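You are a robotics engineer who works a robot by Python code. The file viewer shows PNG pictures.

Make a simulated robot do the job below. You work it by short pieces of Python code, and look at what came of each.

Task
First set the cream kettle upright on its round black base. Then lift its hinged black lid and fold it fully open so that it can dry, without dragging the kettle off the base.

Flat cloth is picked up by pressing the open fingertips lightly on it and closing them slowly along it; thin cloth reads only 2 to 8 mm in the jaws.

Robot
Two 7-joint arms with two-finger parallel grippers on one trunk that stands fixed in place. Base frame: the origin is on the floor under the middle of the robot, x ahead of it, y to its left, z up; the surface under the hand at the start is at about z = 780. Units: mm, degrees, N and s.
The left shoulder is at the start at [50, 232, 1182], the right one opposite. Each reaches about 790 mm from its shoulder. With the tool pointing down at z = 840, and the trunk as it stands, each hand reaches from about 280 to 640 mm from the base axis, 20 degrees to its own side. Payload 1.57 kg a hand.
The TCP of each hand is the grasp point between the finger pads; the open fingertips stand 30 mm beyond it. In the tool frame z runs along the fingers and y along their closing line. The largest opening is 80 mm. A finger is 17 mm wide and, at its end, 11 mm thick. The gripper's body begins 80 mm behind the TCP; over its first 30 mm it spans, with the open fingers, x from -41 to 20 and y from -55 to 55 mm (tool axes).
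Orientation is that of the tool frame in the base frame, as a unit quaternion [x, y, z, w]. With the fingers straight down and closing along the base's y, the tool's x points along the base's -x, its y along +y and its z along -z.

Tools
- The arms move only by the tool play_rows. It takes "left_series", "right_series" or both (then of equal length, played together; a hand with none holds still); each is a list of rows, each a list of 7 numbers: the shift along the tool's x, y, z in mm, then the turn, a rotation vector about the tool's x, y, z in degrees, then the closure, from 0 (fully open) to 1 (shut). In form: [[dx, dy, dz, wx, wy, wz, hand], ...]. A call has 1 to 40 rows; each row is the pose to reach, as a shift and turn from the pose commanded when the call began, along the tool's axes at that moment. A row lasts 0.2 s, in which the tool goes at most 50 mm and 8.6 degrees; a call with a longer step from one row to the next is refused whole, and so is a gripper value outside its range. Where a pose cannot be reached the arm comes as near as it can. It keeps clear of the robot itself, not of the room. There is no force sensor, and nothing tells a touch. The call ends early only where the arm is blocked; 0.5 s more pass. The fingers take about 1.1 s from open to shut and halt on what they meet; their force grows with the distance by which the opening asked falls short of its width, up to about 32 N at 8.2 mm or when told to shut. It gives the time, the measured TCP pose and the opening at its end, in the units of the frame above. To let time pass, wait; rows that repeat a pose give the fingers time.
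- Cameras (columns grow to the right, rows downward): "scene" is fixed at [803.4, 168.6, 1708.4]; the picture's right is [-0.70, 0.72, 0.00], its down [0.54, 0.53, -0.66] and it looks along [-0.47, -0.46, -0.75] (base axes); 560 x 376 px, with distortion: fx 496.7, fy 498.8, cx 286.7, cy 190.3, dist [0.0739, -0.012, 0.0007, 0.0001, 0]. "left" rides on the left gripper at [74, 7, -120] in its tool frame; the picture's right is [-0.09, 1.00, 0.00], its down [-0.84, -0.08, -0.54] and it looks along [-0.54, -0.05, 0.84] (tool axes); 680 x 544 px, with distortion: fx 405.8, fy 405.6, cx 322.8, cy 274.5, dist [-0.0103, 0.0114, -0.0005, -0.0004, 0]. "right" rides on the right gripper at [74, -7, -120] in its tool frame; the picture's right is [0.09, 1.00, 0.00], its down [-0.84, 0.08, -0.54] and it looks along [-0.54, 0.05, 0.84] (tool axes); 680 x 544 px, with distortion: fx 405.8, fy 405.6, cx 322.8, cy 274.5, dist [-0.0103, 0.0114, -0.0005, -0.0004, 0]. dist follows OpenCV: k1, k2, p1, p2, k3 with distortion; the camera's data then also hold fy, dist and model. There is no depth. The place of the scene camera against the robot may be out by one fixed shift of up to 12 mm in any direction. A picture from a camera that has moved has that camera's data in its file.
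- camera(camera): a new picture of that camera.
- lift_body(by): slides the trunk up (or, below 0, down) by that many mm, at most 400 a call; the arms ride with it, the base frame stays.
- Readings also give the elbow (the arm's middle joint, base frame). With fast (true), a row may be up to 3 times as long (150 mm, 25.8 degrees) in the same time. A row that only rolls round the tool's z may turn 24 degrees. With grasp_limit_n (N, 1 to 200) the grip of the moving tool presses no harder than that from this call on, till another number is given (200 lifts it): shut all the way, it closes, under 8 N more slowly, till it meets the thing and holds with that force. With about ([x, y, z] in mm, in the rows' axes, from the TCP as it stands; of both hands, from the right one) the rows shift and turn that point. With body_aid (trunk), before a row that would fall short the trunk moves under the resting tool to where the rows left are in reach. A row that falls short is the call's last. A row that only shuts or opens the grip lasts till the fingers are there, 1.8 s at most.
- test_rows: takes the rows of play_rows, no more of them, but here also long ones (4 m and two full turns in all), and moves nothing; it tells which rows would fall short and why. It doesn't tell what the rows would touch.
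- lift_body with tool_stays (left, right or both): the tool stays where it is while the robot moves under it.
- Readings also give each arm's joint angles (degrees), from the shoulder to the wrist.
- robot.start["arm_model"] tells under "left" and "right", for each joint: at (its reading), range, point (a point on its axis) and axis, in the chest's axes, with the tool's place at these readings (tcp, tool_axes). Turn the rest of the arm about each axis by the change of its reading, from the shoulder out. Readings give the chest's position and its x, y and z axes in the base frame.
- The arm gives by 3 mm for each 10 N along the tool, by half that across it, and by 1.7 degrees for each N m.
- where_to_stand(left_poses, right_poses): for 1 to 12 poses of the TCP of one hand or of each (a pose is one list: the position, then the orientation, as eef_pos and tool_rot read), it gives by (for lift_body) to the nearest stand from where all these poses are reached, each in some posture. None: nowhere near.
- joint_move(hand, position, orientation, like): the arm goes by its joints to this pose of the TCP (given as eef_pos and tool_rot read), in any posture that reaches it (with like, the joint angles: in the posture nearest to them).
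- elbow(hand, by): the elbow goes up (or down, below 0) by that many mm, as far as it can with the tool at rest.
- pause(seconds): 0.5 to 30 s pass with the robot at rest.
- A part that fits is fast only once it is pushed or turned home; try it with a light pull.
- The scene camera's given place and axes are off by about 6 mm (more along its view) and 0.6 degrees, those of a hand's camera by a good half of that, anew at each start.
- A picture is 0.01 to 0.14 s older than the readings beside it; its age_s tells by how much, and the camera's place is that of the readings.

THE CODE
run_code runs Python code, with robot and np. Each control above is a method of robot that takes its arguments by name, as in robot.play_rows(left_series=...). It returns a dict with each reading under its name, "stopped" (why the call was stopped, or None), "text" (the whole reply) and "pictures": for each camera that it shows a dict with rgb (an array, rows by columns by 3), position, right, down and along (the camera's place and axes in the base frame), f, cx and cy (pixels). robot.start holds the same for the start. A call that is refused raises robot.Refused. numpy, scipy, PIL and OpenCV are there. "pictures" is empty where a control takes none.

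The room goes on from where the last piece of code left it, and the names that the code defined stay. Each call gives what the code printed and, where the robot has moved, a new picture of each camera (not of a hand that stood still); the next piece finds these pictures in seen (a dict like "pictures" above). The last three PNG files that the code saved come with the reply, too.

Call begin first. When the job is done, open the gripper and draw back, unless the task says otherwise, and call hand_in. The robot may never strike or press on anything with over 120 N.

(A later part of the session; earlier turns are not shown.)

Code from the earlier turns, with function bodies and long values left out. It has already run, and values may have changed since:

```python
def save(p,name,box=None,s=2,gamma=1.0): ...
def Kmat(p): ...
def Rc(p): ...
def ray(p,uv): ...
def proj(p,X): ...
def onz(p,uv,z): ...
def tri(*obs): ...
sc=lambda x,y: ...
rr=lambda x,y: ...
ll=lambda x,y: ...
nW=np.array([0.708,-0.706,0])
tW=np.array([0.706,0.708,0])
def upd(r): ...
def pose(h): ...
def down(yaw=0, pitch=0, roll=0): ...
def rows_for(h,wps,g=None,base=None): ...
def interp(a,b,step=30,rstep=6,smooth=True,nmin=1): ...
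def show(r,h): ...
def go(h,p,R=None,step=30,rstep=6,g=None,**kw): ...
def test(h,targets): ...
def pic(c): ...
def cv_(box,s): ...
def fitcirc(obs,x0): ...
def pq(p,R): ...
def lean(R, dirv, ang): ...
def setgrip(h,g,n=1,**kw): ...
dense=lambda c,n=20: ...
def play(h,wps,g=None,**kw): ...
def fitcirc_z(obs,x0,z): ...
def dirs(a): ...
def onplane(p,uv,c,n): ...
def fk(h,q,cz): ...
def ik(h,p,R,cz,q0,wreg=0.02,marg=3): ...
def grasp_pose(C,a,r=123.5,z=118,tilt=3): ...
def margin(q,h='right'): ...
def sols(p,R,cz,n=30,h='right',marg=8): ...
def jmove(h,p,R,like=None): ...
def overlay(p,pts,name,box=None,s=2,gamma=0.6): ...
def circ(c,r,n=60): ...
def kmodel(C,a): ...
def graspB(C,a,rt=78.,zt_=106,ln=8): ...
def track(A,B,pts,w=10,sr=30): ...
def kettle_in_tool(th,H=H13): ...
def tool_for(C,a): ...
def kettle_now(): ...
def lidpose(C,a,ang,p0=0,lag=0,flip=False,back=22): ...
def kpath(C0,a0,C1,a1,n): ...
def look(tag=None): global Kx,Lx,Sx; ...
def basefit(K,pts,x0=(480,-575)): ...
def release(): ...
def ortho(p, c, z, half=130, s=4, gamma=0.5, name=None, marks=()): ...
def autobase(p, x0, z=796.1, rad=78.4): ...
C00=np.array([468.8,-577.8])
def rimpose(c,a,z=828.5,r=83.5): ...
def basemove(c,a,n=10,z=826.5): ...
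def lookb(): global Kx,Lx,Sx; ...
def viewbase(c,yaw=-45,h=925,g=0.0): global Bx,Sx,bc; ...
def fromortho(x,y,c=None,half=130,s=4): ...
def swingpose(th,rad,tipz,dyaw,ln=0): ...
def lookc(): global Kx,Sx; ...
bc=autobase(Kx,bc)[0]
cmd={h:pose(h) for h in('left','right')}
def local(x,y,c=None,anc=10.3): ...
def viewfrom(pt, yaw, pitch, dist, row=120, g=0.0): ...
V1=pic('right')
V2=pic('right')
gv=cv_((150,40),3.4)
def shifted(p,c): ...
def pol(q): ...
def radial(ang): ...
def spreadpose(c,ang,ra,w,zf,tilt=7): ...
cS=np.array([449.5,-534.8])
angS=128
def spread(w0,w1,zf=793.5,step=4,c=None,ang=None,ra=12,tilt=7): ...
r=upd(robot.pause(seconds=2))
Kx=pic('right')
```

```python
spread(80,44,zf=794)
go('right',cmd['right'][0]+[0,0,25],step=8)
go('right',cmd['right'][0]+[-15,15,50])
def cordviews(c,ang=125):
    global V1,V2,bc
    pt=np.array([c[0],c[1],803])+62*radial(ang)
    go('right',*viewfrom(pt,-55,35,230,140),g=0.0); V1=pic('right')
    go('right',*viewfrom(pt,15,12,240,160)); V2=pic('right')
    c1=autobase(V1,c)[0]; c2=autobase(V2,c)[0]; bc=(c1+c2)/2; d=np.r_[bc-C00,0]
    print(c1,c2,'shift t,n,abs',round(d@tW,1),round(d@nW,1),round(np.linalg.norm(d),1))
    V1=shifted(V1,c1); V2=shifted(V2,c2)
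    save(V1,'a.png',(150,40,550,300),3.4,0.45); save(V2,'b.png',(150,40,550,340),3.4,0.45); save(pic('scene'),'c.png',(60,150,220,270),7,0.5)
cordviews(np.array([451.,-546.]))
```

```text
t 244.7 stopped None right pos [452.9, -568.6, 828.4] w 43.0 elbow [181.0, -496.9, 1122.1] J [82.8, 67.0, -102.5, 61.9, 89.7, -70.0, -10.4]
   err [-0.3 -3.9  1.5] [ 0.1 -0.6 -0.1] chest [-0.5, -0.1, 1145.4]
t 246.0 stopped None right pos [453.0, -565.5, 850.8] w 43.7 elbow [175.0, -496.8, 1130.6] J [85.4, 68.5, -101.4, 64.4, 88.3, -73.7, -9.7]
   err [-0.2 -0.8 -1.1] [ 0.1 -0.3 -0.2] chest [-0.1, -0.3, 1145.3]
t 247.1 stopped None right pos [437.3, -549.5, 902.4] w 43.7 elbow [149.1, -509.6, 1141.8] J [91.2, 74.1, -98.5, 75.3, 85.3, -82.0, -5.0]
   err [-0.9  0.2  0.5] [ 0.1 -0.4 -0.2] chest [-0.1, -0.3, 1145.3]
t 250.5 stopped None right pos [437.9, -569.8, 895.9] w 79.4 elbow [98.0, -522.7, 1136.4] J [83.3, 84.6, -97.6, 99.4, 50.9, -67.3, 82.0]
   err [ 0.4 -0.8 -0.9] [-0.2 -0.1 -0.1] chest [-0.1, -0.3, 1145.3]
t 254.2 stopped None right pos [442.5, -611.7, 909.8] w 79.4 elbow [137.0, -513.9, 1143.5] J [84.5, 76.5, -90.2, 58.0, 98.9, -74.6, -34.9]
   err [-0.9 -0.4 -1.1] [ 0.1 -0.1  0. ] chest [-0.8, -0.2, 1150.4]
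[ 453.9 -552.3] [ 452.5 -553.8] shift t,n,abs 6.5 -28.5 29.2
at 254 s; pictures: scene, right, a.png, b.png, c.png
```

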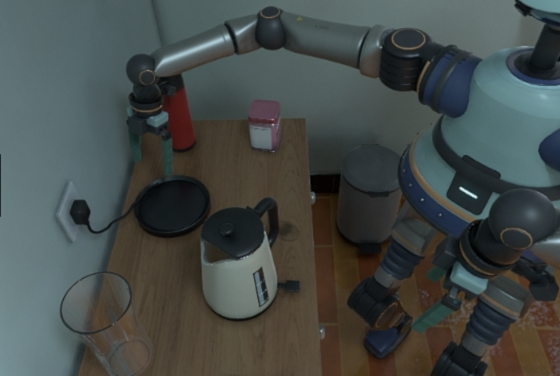

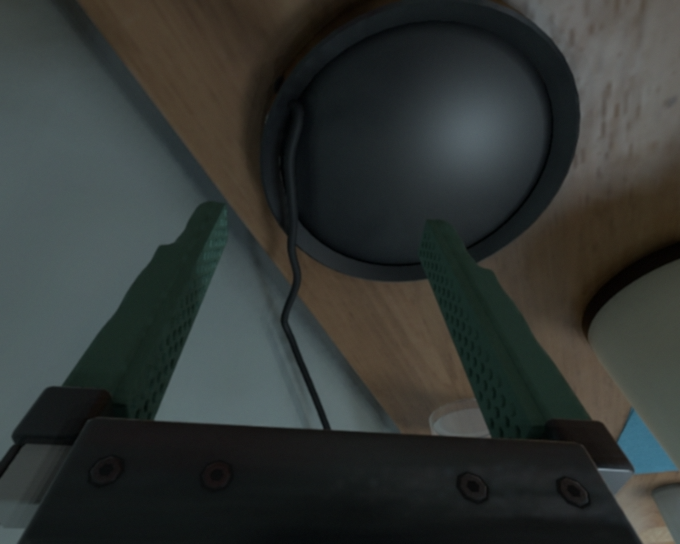

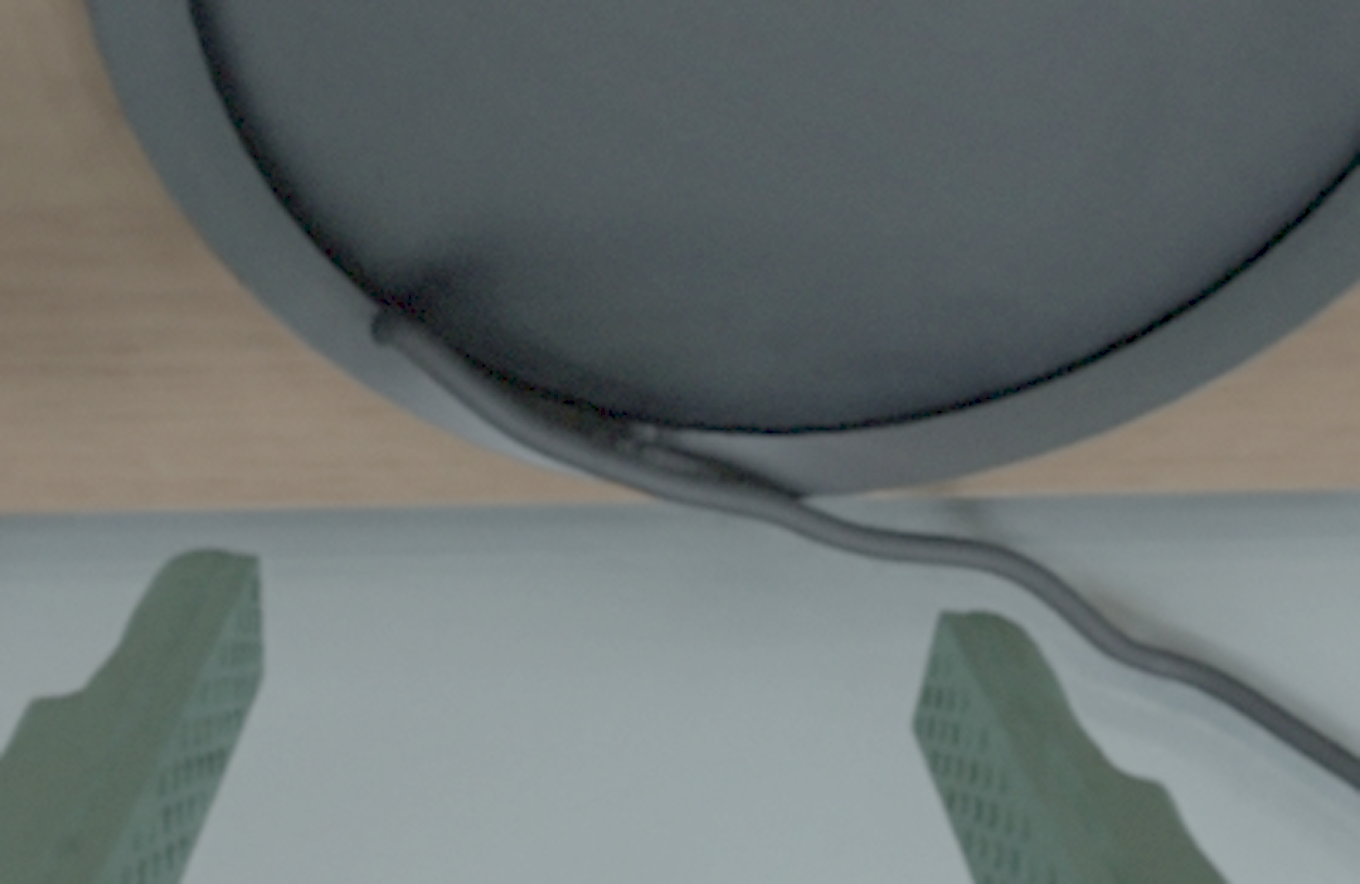

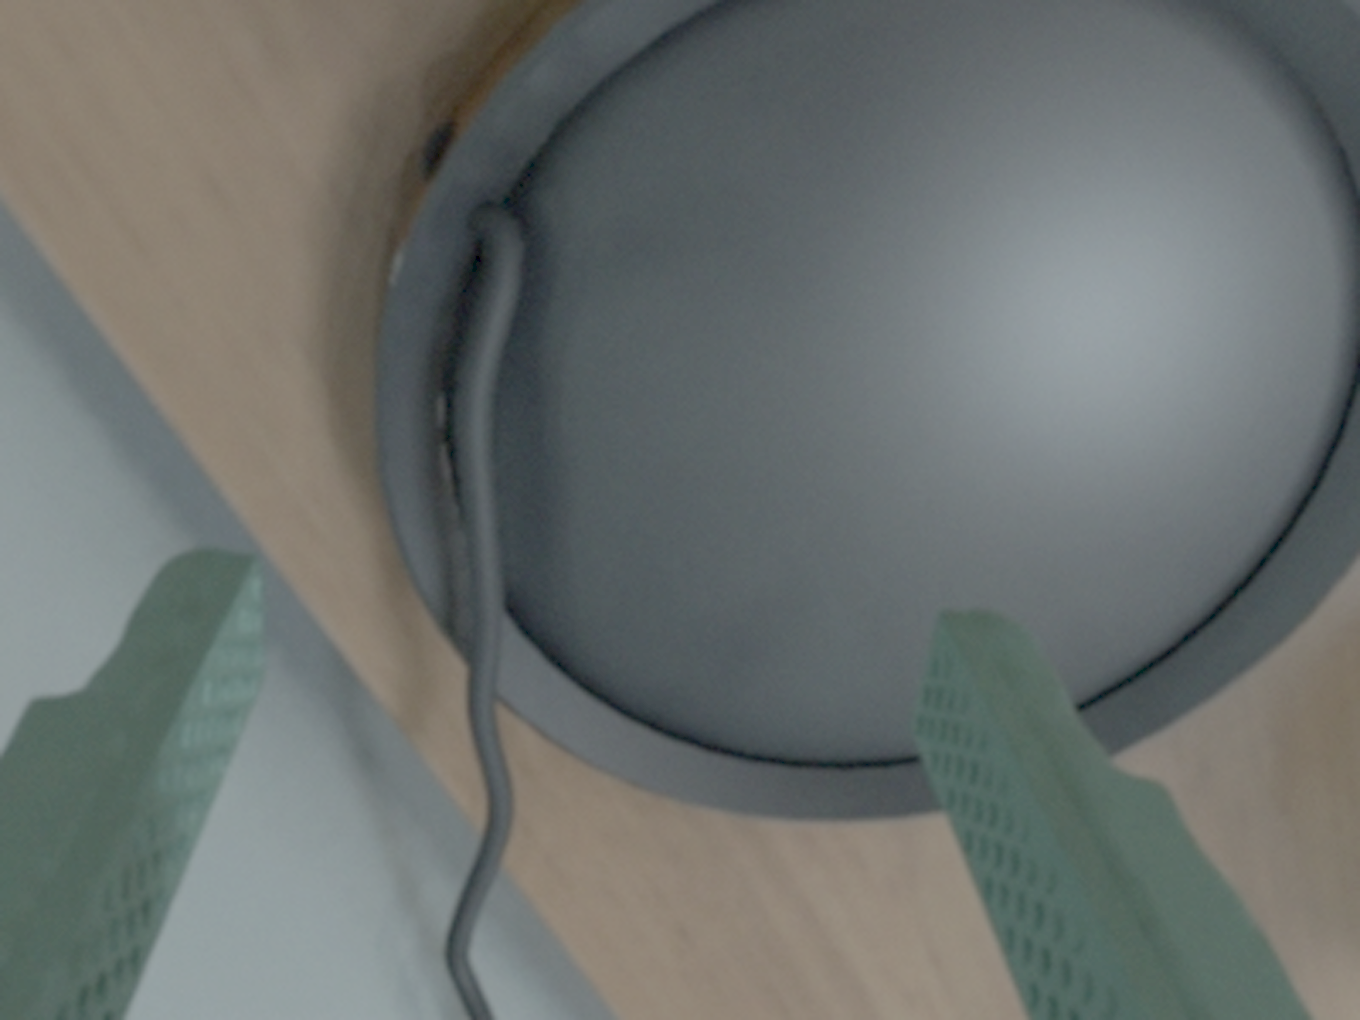

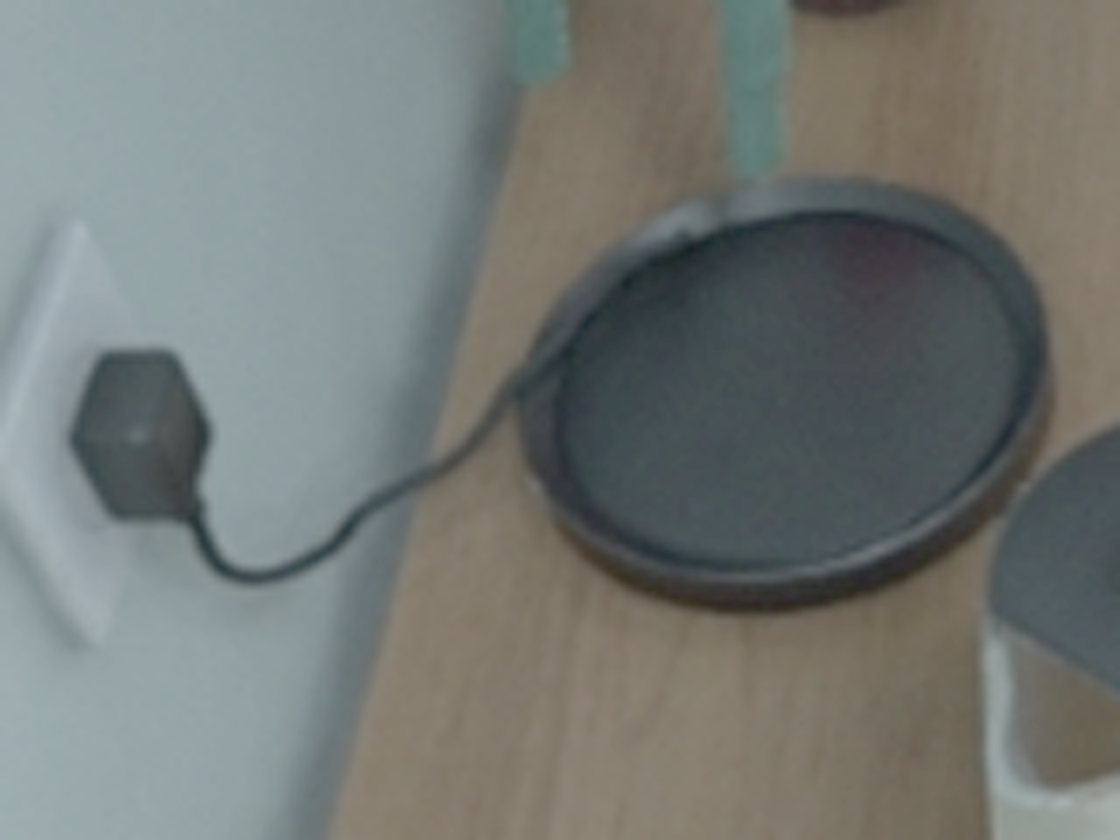

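```python
def cord3d(a1,a2):
    a2=dense([gv(*q) for q in a2],30); out=[]
    for u_ in a1:
        a=min(((tri((V1,gv(*u_)),(V2,tuple(v_)))) for v_ in a2),key=lambda t:t[1][0]); print(pol(a[0]),a[1]); out.append(a[0])
    return np.array(out)
cc=cord3d([(385,325),(405,330),(440,362),(490,405),(550,441),(620,470),(700,492),(780,510),(840,535),(900,546),(980,555),(1050,590),(1120,645),(1200,678)],
 [(485,218),(500,232),(504,260),(488,320),(475,390),(476,470),(485,560),(486,640),(482,710),(497,780),(497,835),(475,890),(458,955),(482,1015)])
print(pol(onz(V2,gv(438,150),790)))
```

```text
t -65.1 n 44.2 r 78.7 ang 145.8 z 800.0 [0.0, 0.0]
t -61.4 n 43.1 r 75.0 ang 144.9 z 802.1 [0.0, 0.0]
t -56.0 n 46.8 r 73.0 ang 140.2 z 805.6 [0.0, 0.0]
t -48.8 n 52.9 r 71.9 ang 132.7 z 809.3 [0.1, 0.1]
t -39.3 n 58.6 r 70.6 ang 123.9 z 812.5 [0.0, 0.0]
t -28.1 n 63.7 r 69.6 ang 113.8 z 814.7 [0.1, 0.1]
t -15.0 n 69.5 r 71.1 ang 102.1 z 815.2 [0.1, 0.1]
t -1.2 n 76.8 r 76.8 ang 90.9 z 814.4 [0.1, 0.1]
t 9.3 n 83.0 r 83.5 ang 83.6 z 815.4 [0.1, 0.1]
t 20.3 n 87.4 r 89.7 ang 76.9 z 815.1 [0.0, 0.0]
t 35.3 n 93.7 r 100.1 ang 69.4 z 813.1 [0.1, 0.1]
t 49.4 n 103.1 r 114.3 ang 64.4 z 815.0 [0.1, 0.1]
t 65.3 n 117.3 r 134.2 ang 60.9 z 819.1 [0.1, 0.1]
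t 81.2 n 122.6 r 147.1 ang 56.5 z 823.4 [0.0, 0.0]
t -74.1 n 48.5 r 88.6 ang 146.8 z 790.0
at 254 s; pictures: none, as the robot has not moved
```

```python
def tiltw(w): return min(12.5,np.degrees(np.arcsin(11.0/(w+4)))+0.8)
cS=bc.copy(); angS=124; RA=25
p,R=spreadpose(cS,angS,RA,26,797,tiltw(26))
cS2=cS+(33*tW)[:2]
r=test('right',[(p+[0,0,60],R),(p,R),spreadpose(cS2,angS,RA,80,793,8)])
go('right',p+[0,0,60],R,g=1-26/80)
go('right',p+[0,0,6],R,step=15)
go('right',p+[0,0,-2],R,step=3)
cS=cS2
go('right',*spreadpose(cS,angS,RA,26,795,tiltw(26)),step=6)
Kx=pic('right'); save(Kx,'a.png',(100,40,500,340),3.4,0.45); save(pic('scene'),'b.png',(60,150,220,270),7,0.5)
print(autobase(Kx,cS),cS)
```

```text
4 every row is in reach
t 255.5 stopped None right pos [457.4, -583.8, 888.6] w 25.8 elbow [168.4, -502.7, 1139.9] J [85.3, 69.9, -94.8, 66.3, 79.9, -78.1, -12.7]
   err [-1.8 -0.2 -1.4] [0.  0.1 0.2] chest [-0.7, -0.2, 1150.4]
t 256.9 stopped None right pos [458.4, -584.6, 835.0] w 25.8 elbow [179.9, -496.8, 1122.3] J [77.9, 67.1, -95.3, 62.1, 80.9, -70.2, -12.4]
   err [-0.8 -1.  -1. ] [0.1 0.1 0.1] chest [-0.7, -0.2, 1150.4]
t 257.9 stopped None right pos [459.1, -584.4, 831.1] w 25.7 elbow [179.8, -495.4, 1117.3] J [77.2, 66.6, -95.2, 61.4, 81.1, -69.5, -12.5]
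   err [-0.1 -0.8  3.1] [ 0.2 -0.2  0. ] chest [-1.1, 0.2, 1150.5]
t 259.9 stopped None right pos [481.6, -561.5, 829.8] w 25.7 elbow [201.3, -483.9, 1113.0] J [77.5, 62.0, -94.6, 58.9, 80.4, -71.1, -10.5]
   err [-0.9 -1.3  1.8] [0.1 0.3 0.1] chest [-0.7, 1.1, 1149.3]
(array([ 475.9, -531.4]), 69, np.float64(0.8109910917022916)) [ 476.5 -529.7]
at 260 s; pictures: scene, right, a.png, b.png
```

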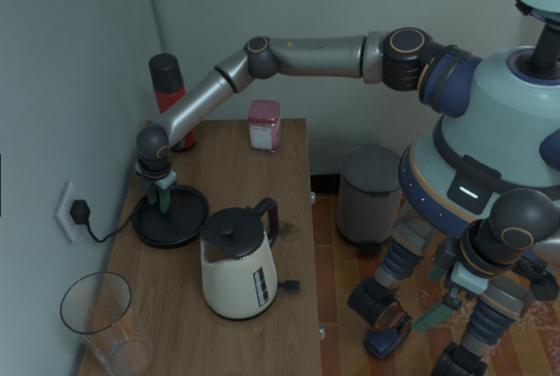

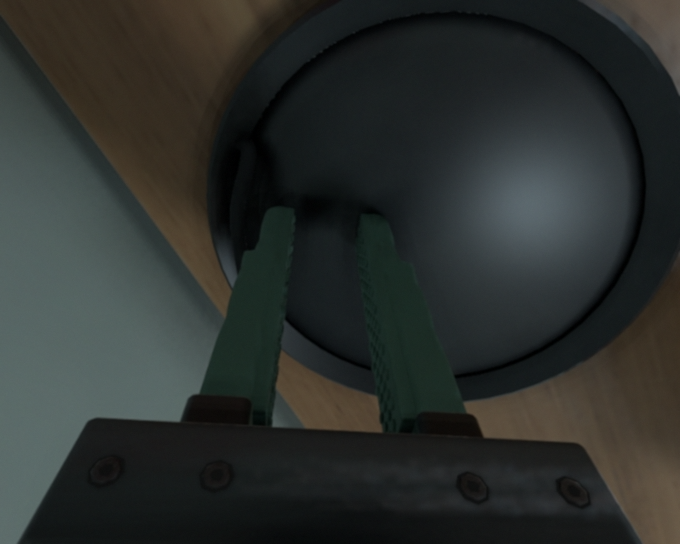

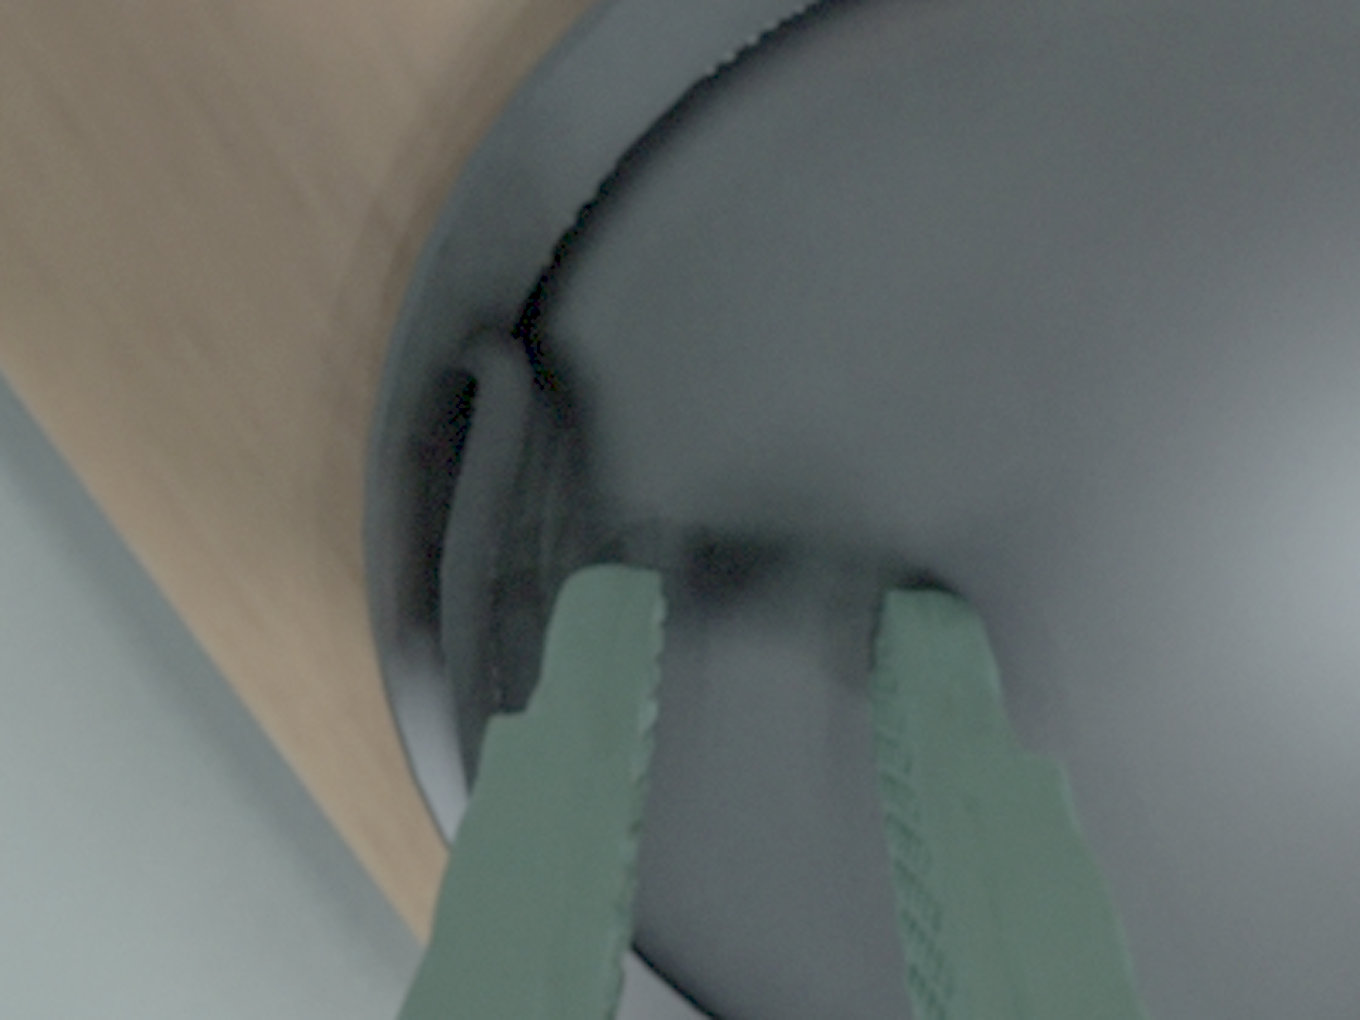

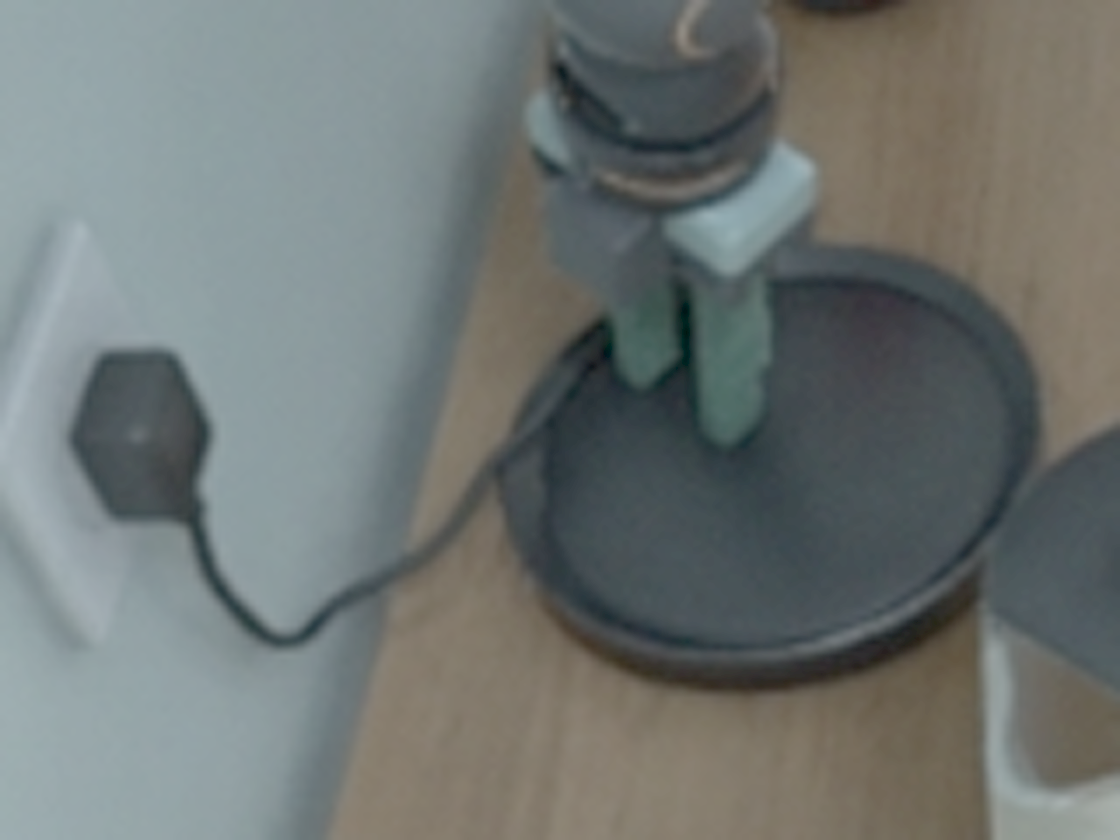

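```python
def spread(w0,w1,zf=793.0,step=4):
    ws=np.linspace(w0,w1,int(round(abs(w1-w0)/step))+1)[1:]
    return play('right',[spreadpose(cS,angS,RA,w,zf,tiltw(w)) for w in ws],[1-w/80 for w in ws])
spread(26,58)
Kx=pic('right'); save(Kx,'a.png',(100,40,500,340),3.4,0.45); save(pic('scene'),'b.png',(60,150,220,270),7,0.5)
print(autobase(Kx,cS),cS)
```

```text
t 261.9 stopped None right pos [486.0, -574.5, 833.4] w 57.8 elbow [213.0, -475.8, 1112.7] J [76.9, 60.0, -93.0, 51.7, 83.5, -71.5, -16.9]
   err [0.3 2.  4.6] [ 0.5  0.1 -0. ] chest [-1.6, -0.4, 1150.7]
(array([ 474.5, -523.6]), 45, np.float64(0.5553809725880683)) [ 476.5 -529.7]
at 262 s; pictures: scene, right, a.png, b.png
```

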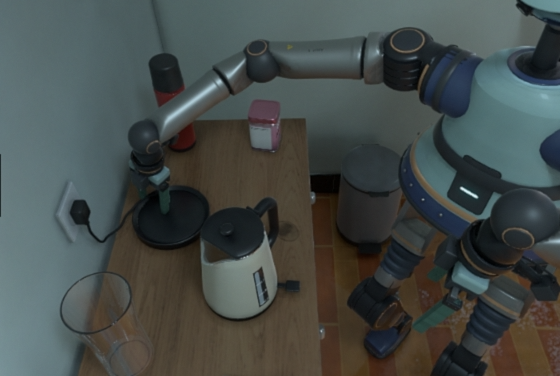

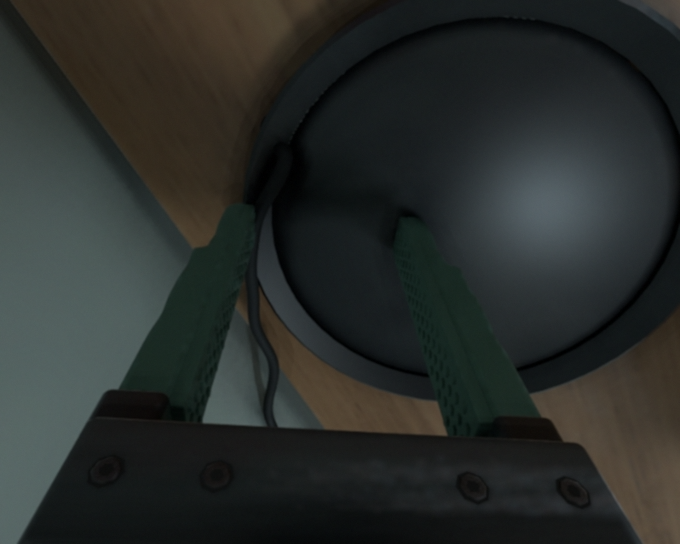

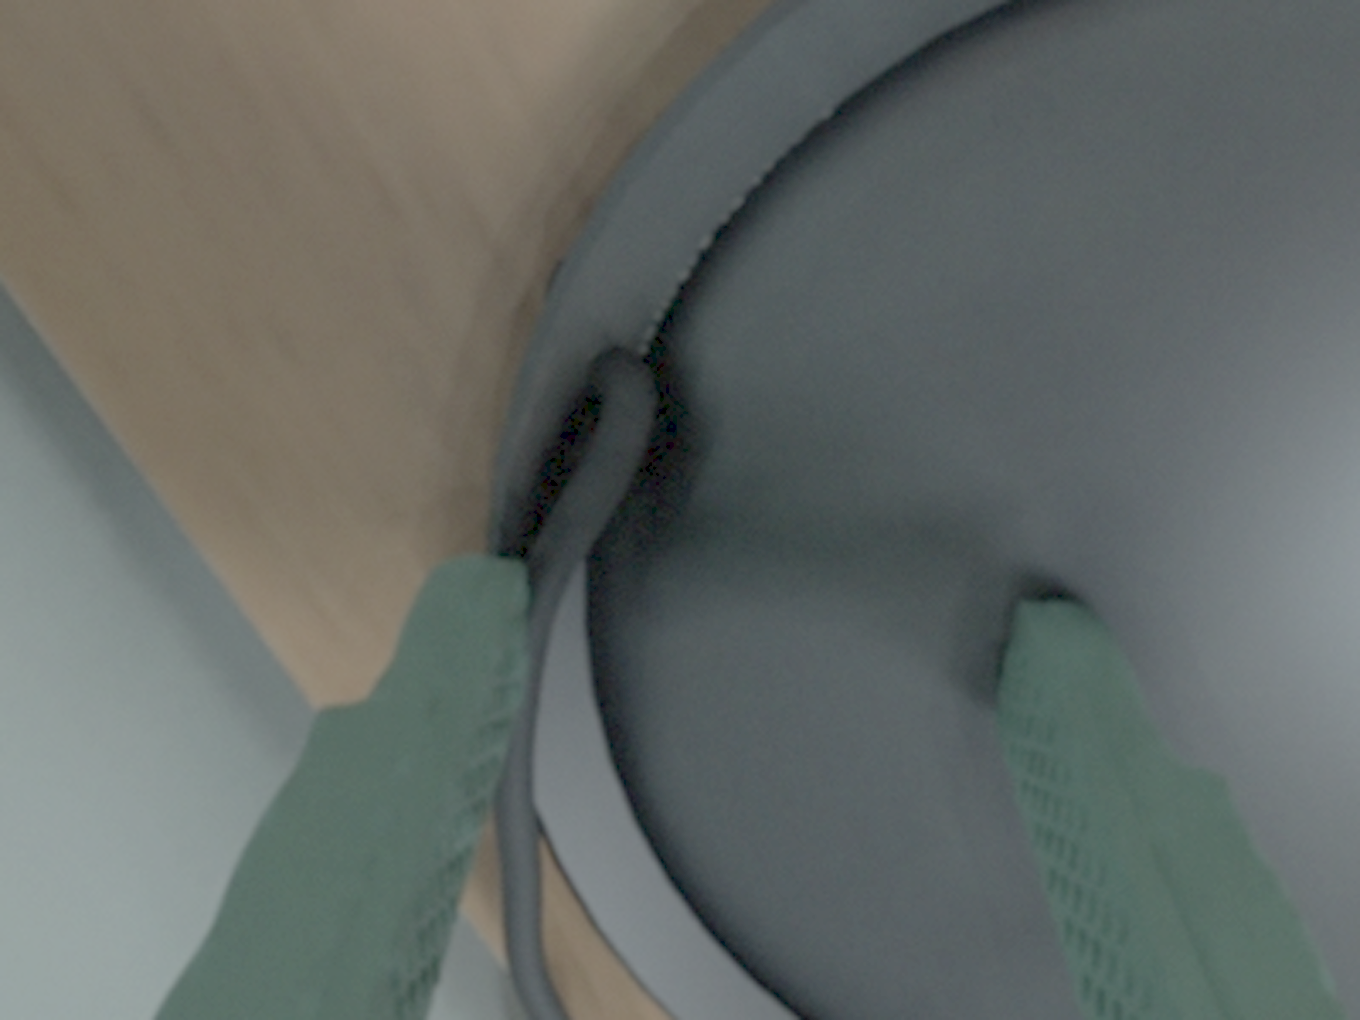

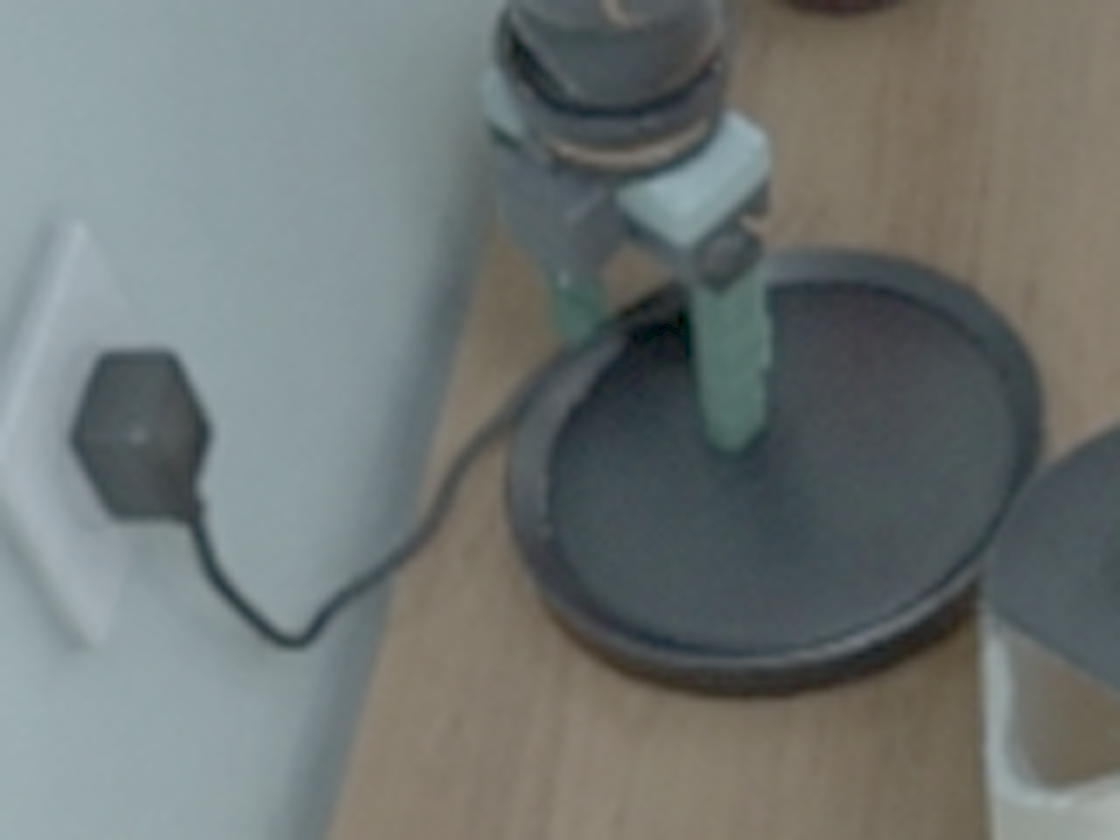

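```python
go('right',cmd['right'][0]+[0,0,28],step=7)
go('right',cmd['right'][0]+[-15,15,50])
cordviews(np.array([476.,-529.]))
```

```text
t 263.6 stopped None right pos [485.6, -577.8, 856.2] w 57.9 elbow [204.0, -480.5, 1129.6] J [81.6, 61.9, -95.9, 54.9, 83.5, -73.6, -15.6]
   err [-0.1 -1.3 -0.6] [-0.  -0.1 -0. ] chest [1.0, -0.2, 1150.9]
t 264.6 stopped None right pos [471.0, -562.6, 907.4] w 57.9 elbow [179.5, -494.2, 1144.0] J [87.4, 67.9, -93.8, 66.9, 80.5, -81.6, -10.6]
   err [ 0.3 -1.1  0.6] [-0.2 -0.1 -0.1] chest [0.9, -0.2, 1150.8]
t 268.3 stopped None right pos [463.3, -553.4, 896.8] w 79.6 elbow [121.9, -519.4, 1133.0] J [78.0, 79.3, -91.5, 96.1, 50.5, -69.1, 83.0]
   err [ 0.8 -1.4  0. ] [ 0.1 -0.1  0.1] chest [1.0, -0.2, 1150.9]
t 271.9 stopped None right pos [468.7, -594.6, 911.5] w 79.6 elbow [160.9, -505.8, 1137.1] J [81.0, 71.9, -85.0, 55.3, 96.3, -75.3, -33.1]
   err [ 0.3 -0.3  0.6] [ 0.  -0.2  0.2] chest [1.1, 0.5, 1153.8]
[ 475.5 -527.7] [ 475.5 -528.3] shift t,n,abs 40.0 -30.4 50.3
at 272 s; pictures: scene, right, a.png, b.png, c.png
```

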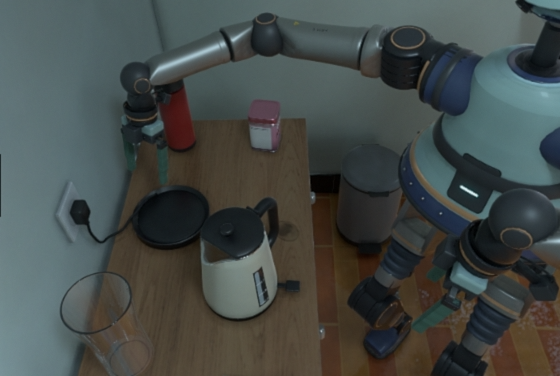

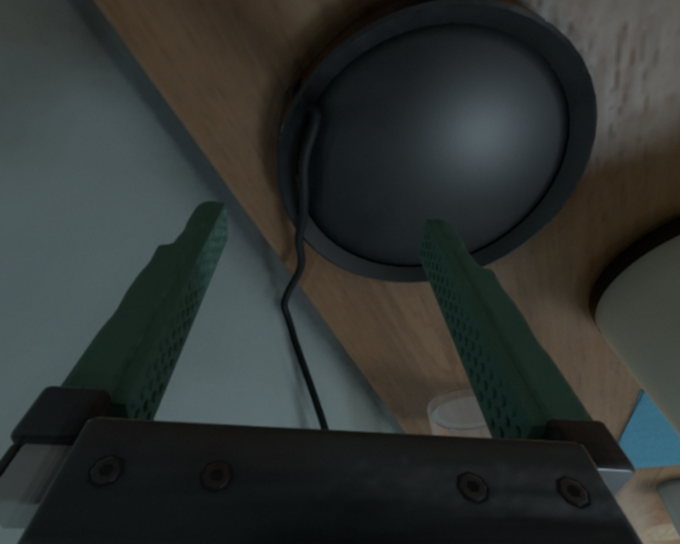

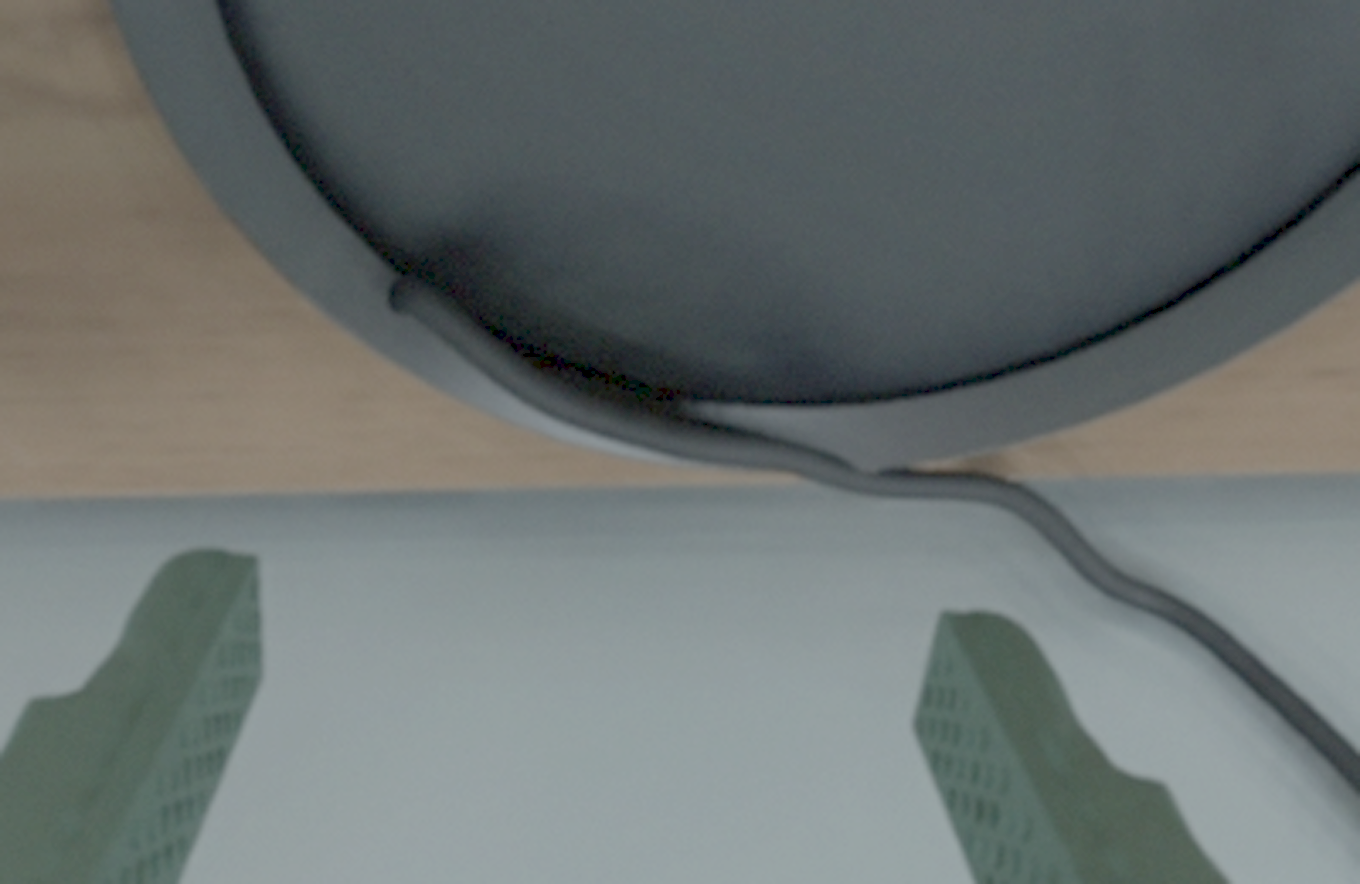

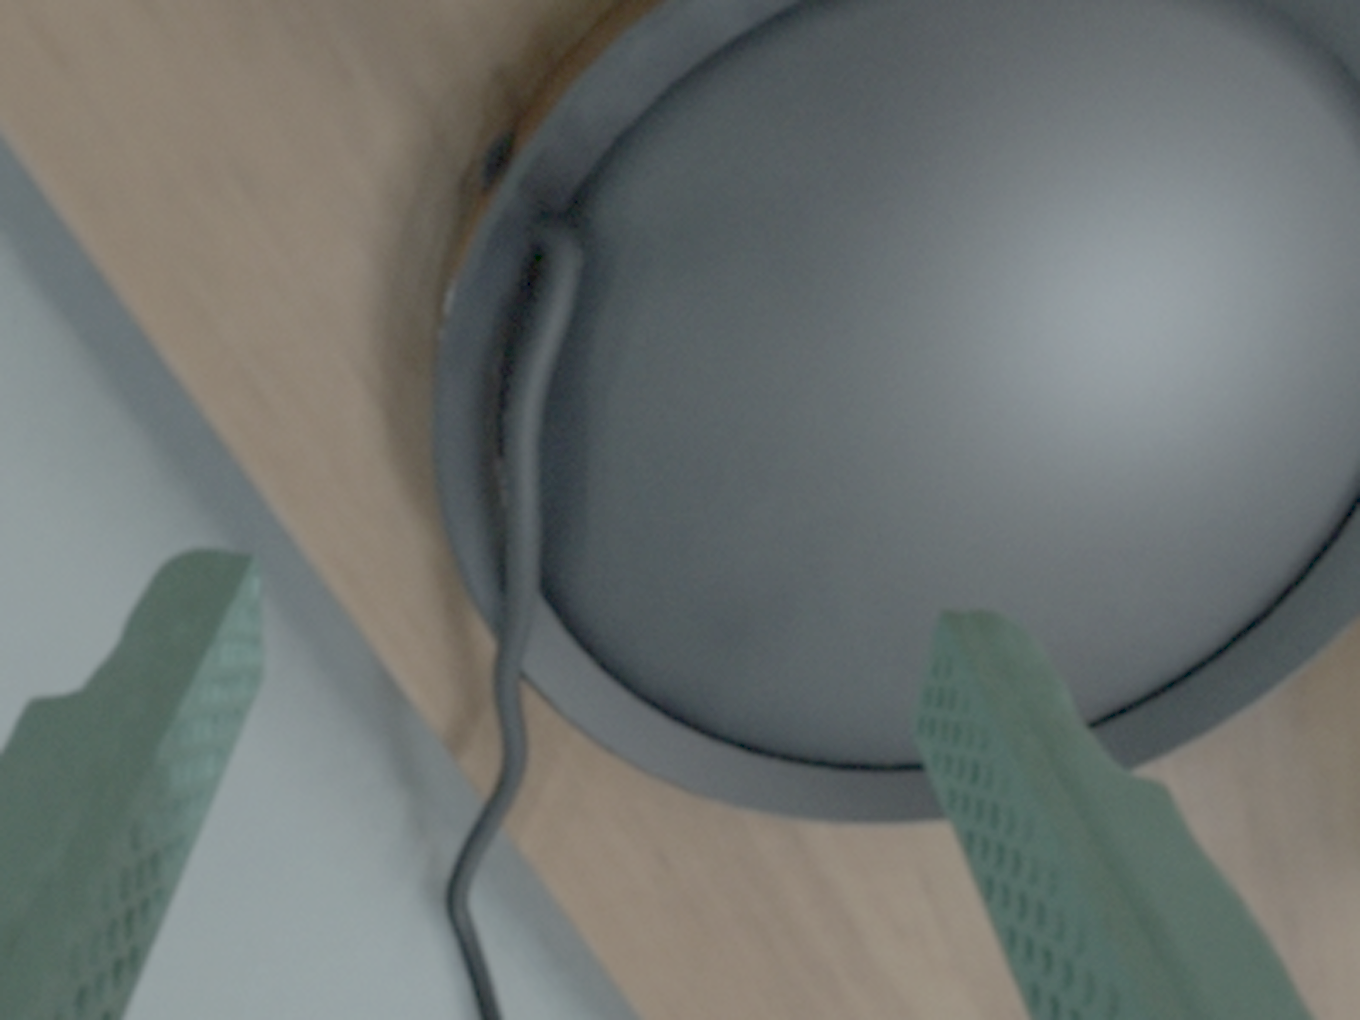

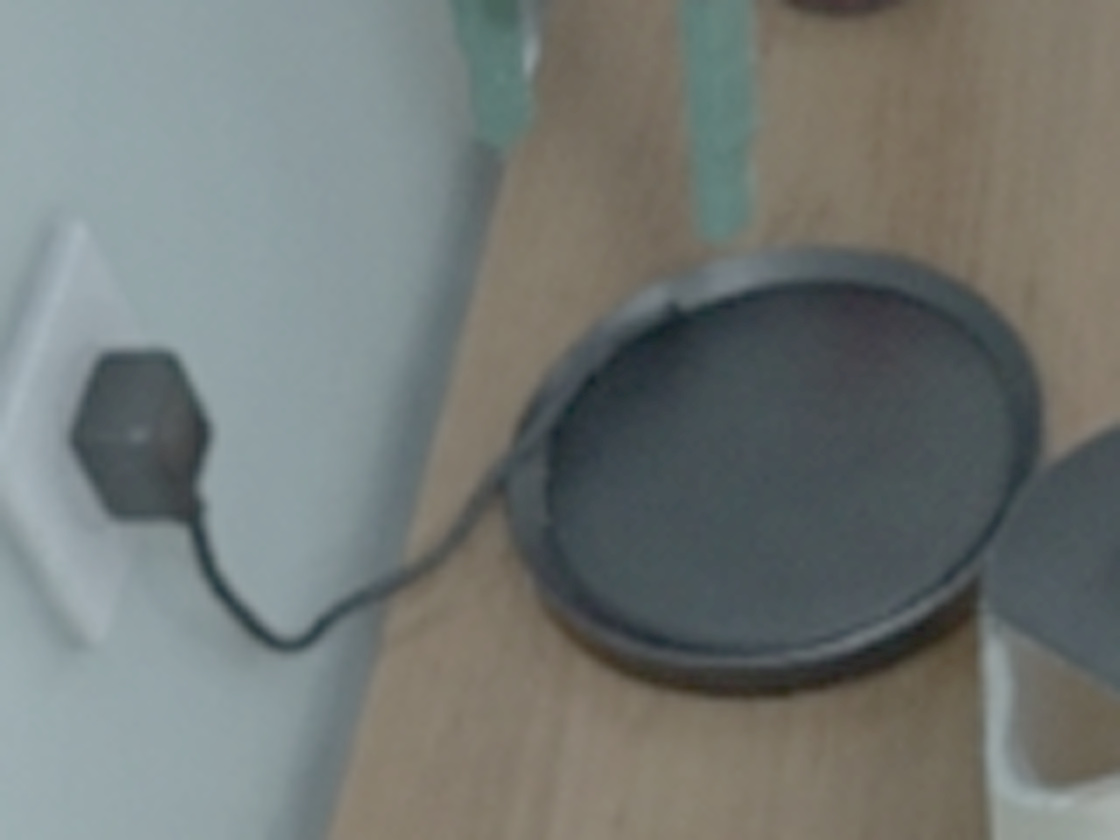

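```python
print(pol(onz(V2,gv(498,160),790)))
T=[(rimpose(bc,140)[0]+[0,0,70],rimpose(bc,140)[1]),rimpose(bc,140)]
go('right',*T[0],g=0.62); go('right',T[1][0]+[0,0,12],T[1][1],step=15)
go('right',*rimpose(bc,140,z=826.7),step=4)
setgrip('right',1.0,2,grasp_limit_n=14)
r=upd(robot.pause(seconds=0.5)); show(r,'right')
rs={'c':bc.copy(),'a':140.}
tgt=C00+(35*tW-17*nW)[:2]
basemove(tgt,114,12,z=826.5)
setgrip('right',0.62,2,grasp_limit_n=200)
go('right',cmd['right'][0]+[0,0,70])
cordviews(tgt,135)
```

```text
t -73.7 n 48.7 r 88.4 ang 146.5 z 790.0
t 274.2 stopped None right pos [411.1, -475.3, 897.7] w 30.4 elbow [129.0, -515.9, 1142.3] J [79.3, 77.7, -85.8, 89.8, 87.8, -84.0, -38.0]
   err [-0.4 -1.  -0.8] [ 0.1  0.  -0. ] chest [1.1, 0.5, 1153.8]
t 275.7 stopped None right pos [412.6, -474.1, 841.8] w 30.4 elbow [138.4, -513.0, 1127.8] J [72.5, 75.4, -88.0, 86.8, 86.4, -75.0, -38.1]
   err [1.1 0.2 1.3] [ 0.   0.3 -0.1] chest [1.1, 0.5, 1153.8]
t 276.9 stopped None right pos [411.5, -475.4, 825.6] w 30.4 elbow [141.4, -508.5, 1123.4] J [70.7, 74.6, -88.5, 85.8, 86.2, -72.7, -38.3]
   err [-0.  -1.1 -1.1] [0.2 0.2 0.1] chest [0.9, 0.5, 1153.9]
t 278.5 stopped None right pos [411.8, -475.4, 825.8] w 11.1 elbow [141.4, -508.5, 1123.4] J [70.7, 74.6, -88.5, 85.8, 86.0, -72.7, -38.3]
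   err [ 0.3 -1.1 -0.9] [-0.1  0.2  0.1] chest [0.9, 0.6, 1153.8]
t 279.0 stopped None right pos [411.8, -475.4, 825.8] w 11.0 elbow [141.4, -508.5, 1123.4] J [70.7, 74.6, -88.5, 85.8, 86.0, -72.7, -38.3]
   err [ 0.3 -1.1 -0.9] [-0.1  0.2  0.1] chest [0.9, 0.6, 1153.8]
t 281.6 stopped None right pos [446.7, -465.8, 829.6] w 8.3 elbow [176.7, -496.2, 1116.7] J [74.4, 67.8, -90.9, 78.3, 87.3, -73.8, -13.4]
   err [-0.8 -1.1  3.1] [0.  0.  0.2] chest [-0.9, 1.5, 1154.0]
t 282.7 stopped None right pos [447.2, -465.5, 826.0] w 30.3 elbow [176.7, -497.3, 1114.4] J [74.2, 67.6, -91.0, 77.9, 87.3, -73.5, -13.4]
   err [-0.3 -0.8 -0.5] [0.  0.  0.2] chest [-0.4, 1.1, 1154.0]
t 284.0 stopped None right pos [446.7, -466.3, 897.0] w 30.3 elbow [165.4, -503.9, 1137.1] J [80.7, 70.6, -86.6, 82.2, 87.7, -84.2, -12.6]
   err [-0.8 -1.6  0.5] [0.  0.  0.2] chest [-0.4, 1.1, 1154.0]
t 288.3 stopped None right pos [456.3, -567.0, 895.8] w 79.5 elbow [113.7, -518.5, 1139.8] J [70.3, 80.6, -84.7, 95.1, 49.6, -67.1, 81.7]
   err [-0.9 -2.  -1. ] [-0.  -0.3 -0. ] chest [0.8, 0.5, 1159.0]
t 291.9 stopped None right pos [463.1, -609.0, 909.6] w 79.5 elbow [161.7, -506.4, 1133.3] J [74.8, 71.3, -76.3, 51.9, 93.9, -76.7, -36.0]
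   err [-0.  -1.7 -1.3] [ 0.2 -0.2  0. ] chest [0.9, 0.5, 1159.0]
[ 486.7 -537.3] [ 488.9 -540.7] shift t,n,abs 40.9 -13.9 43.2
at 292 s; pictures: scene, right, a.png, b.png, c.png
```

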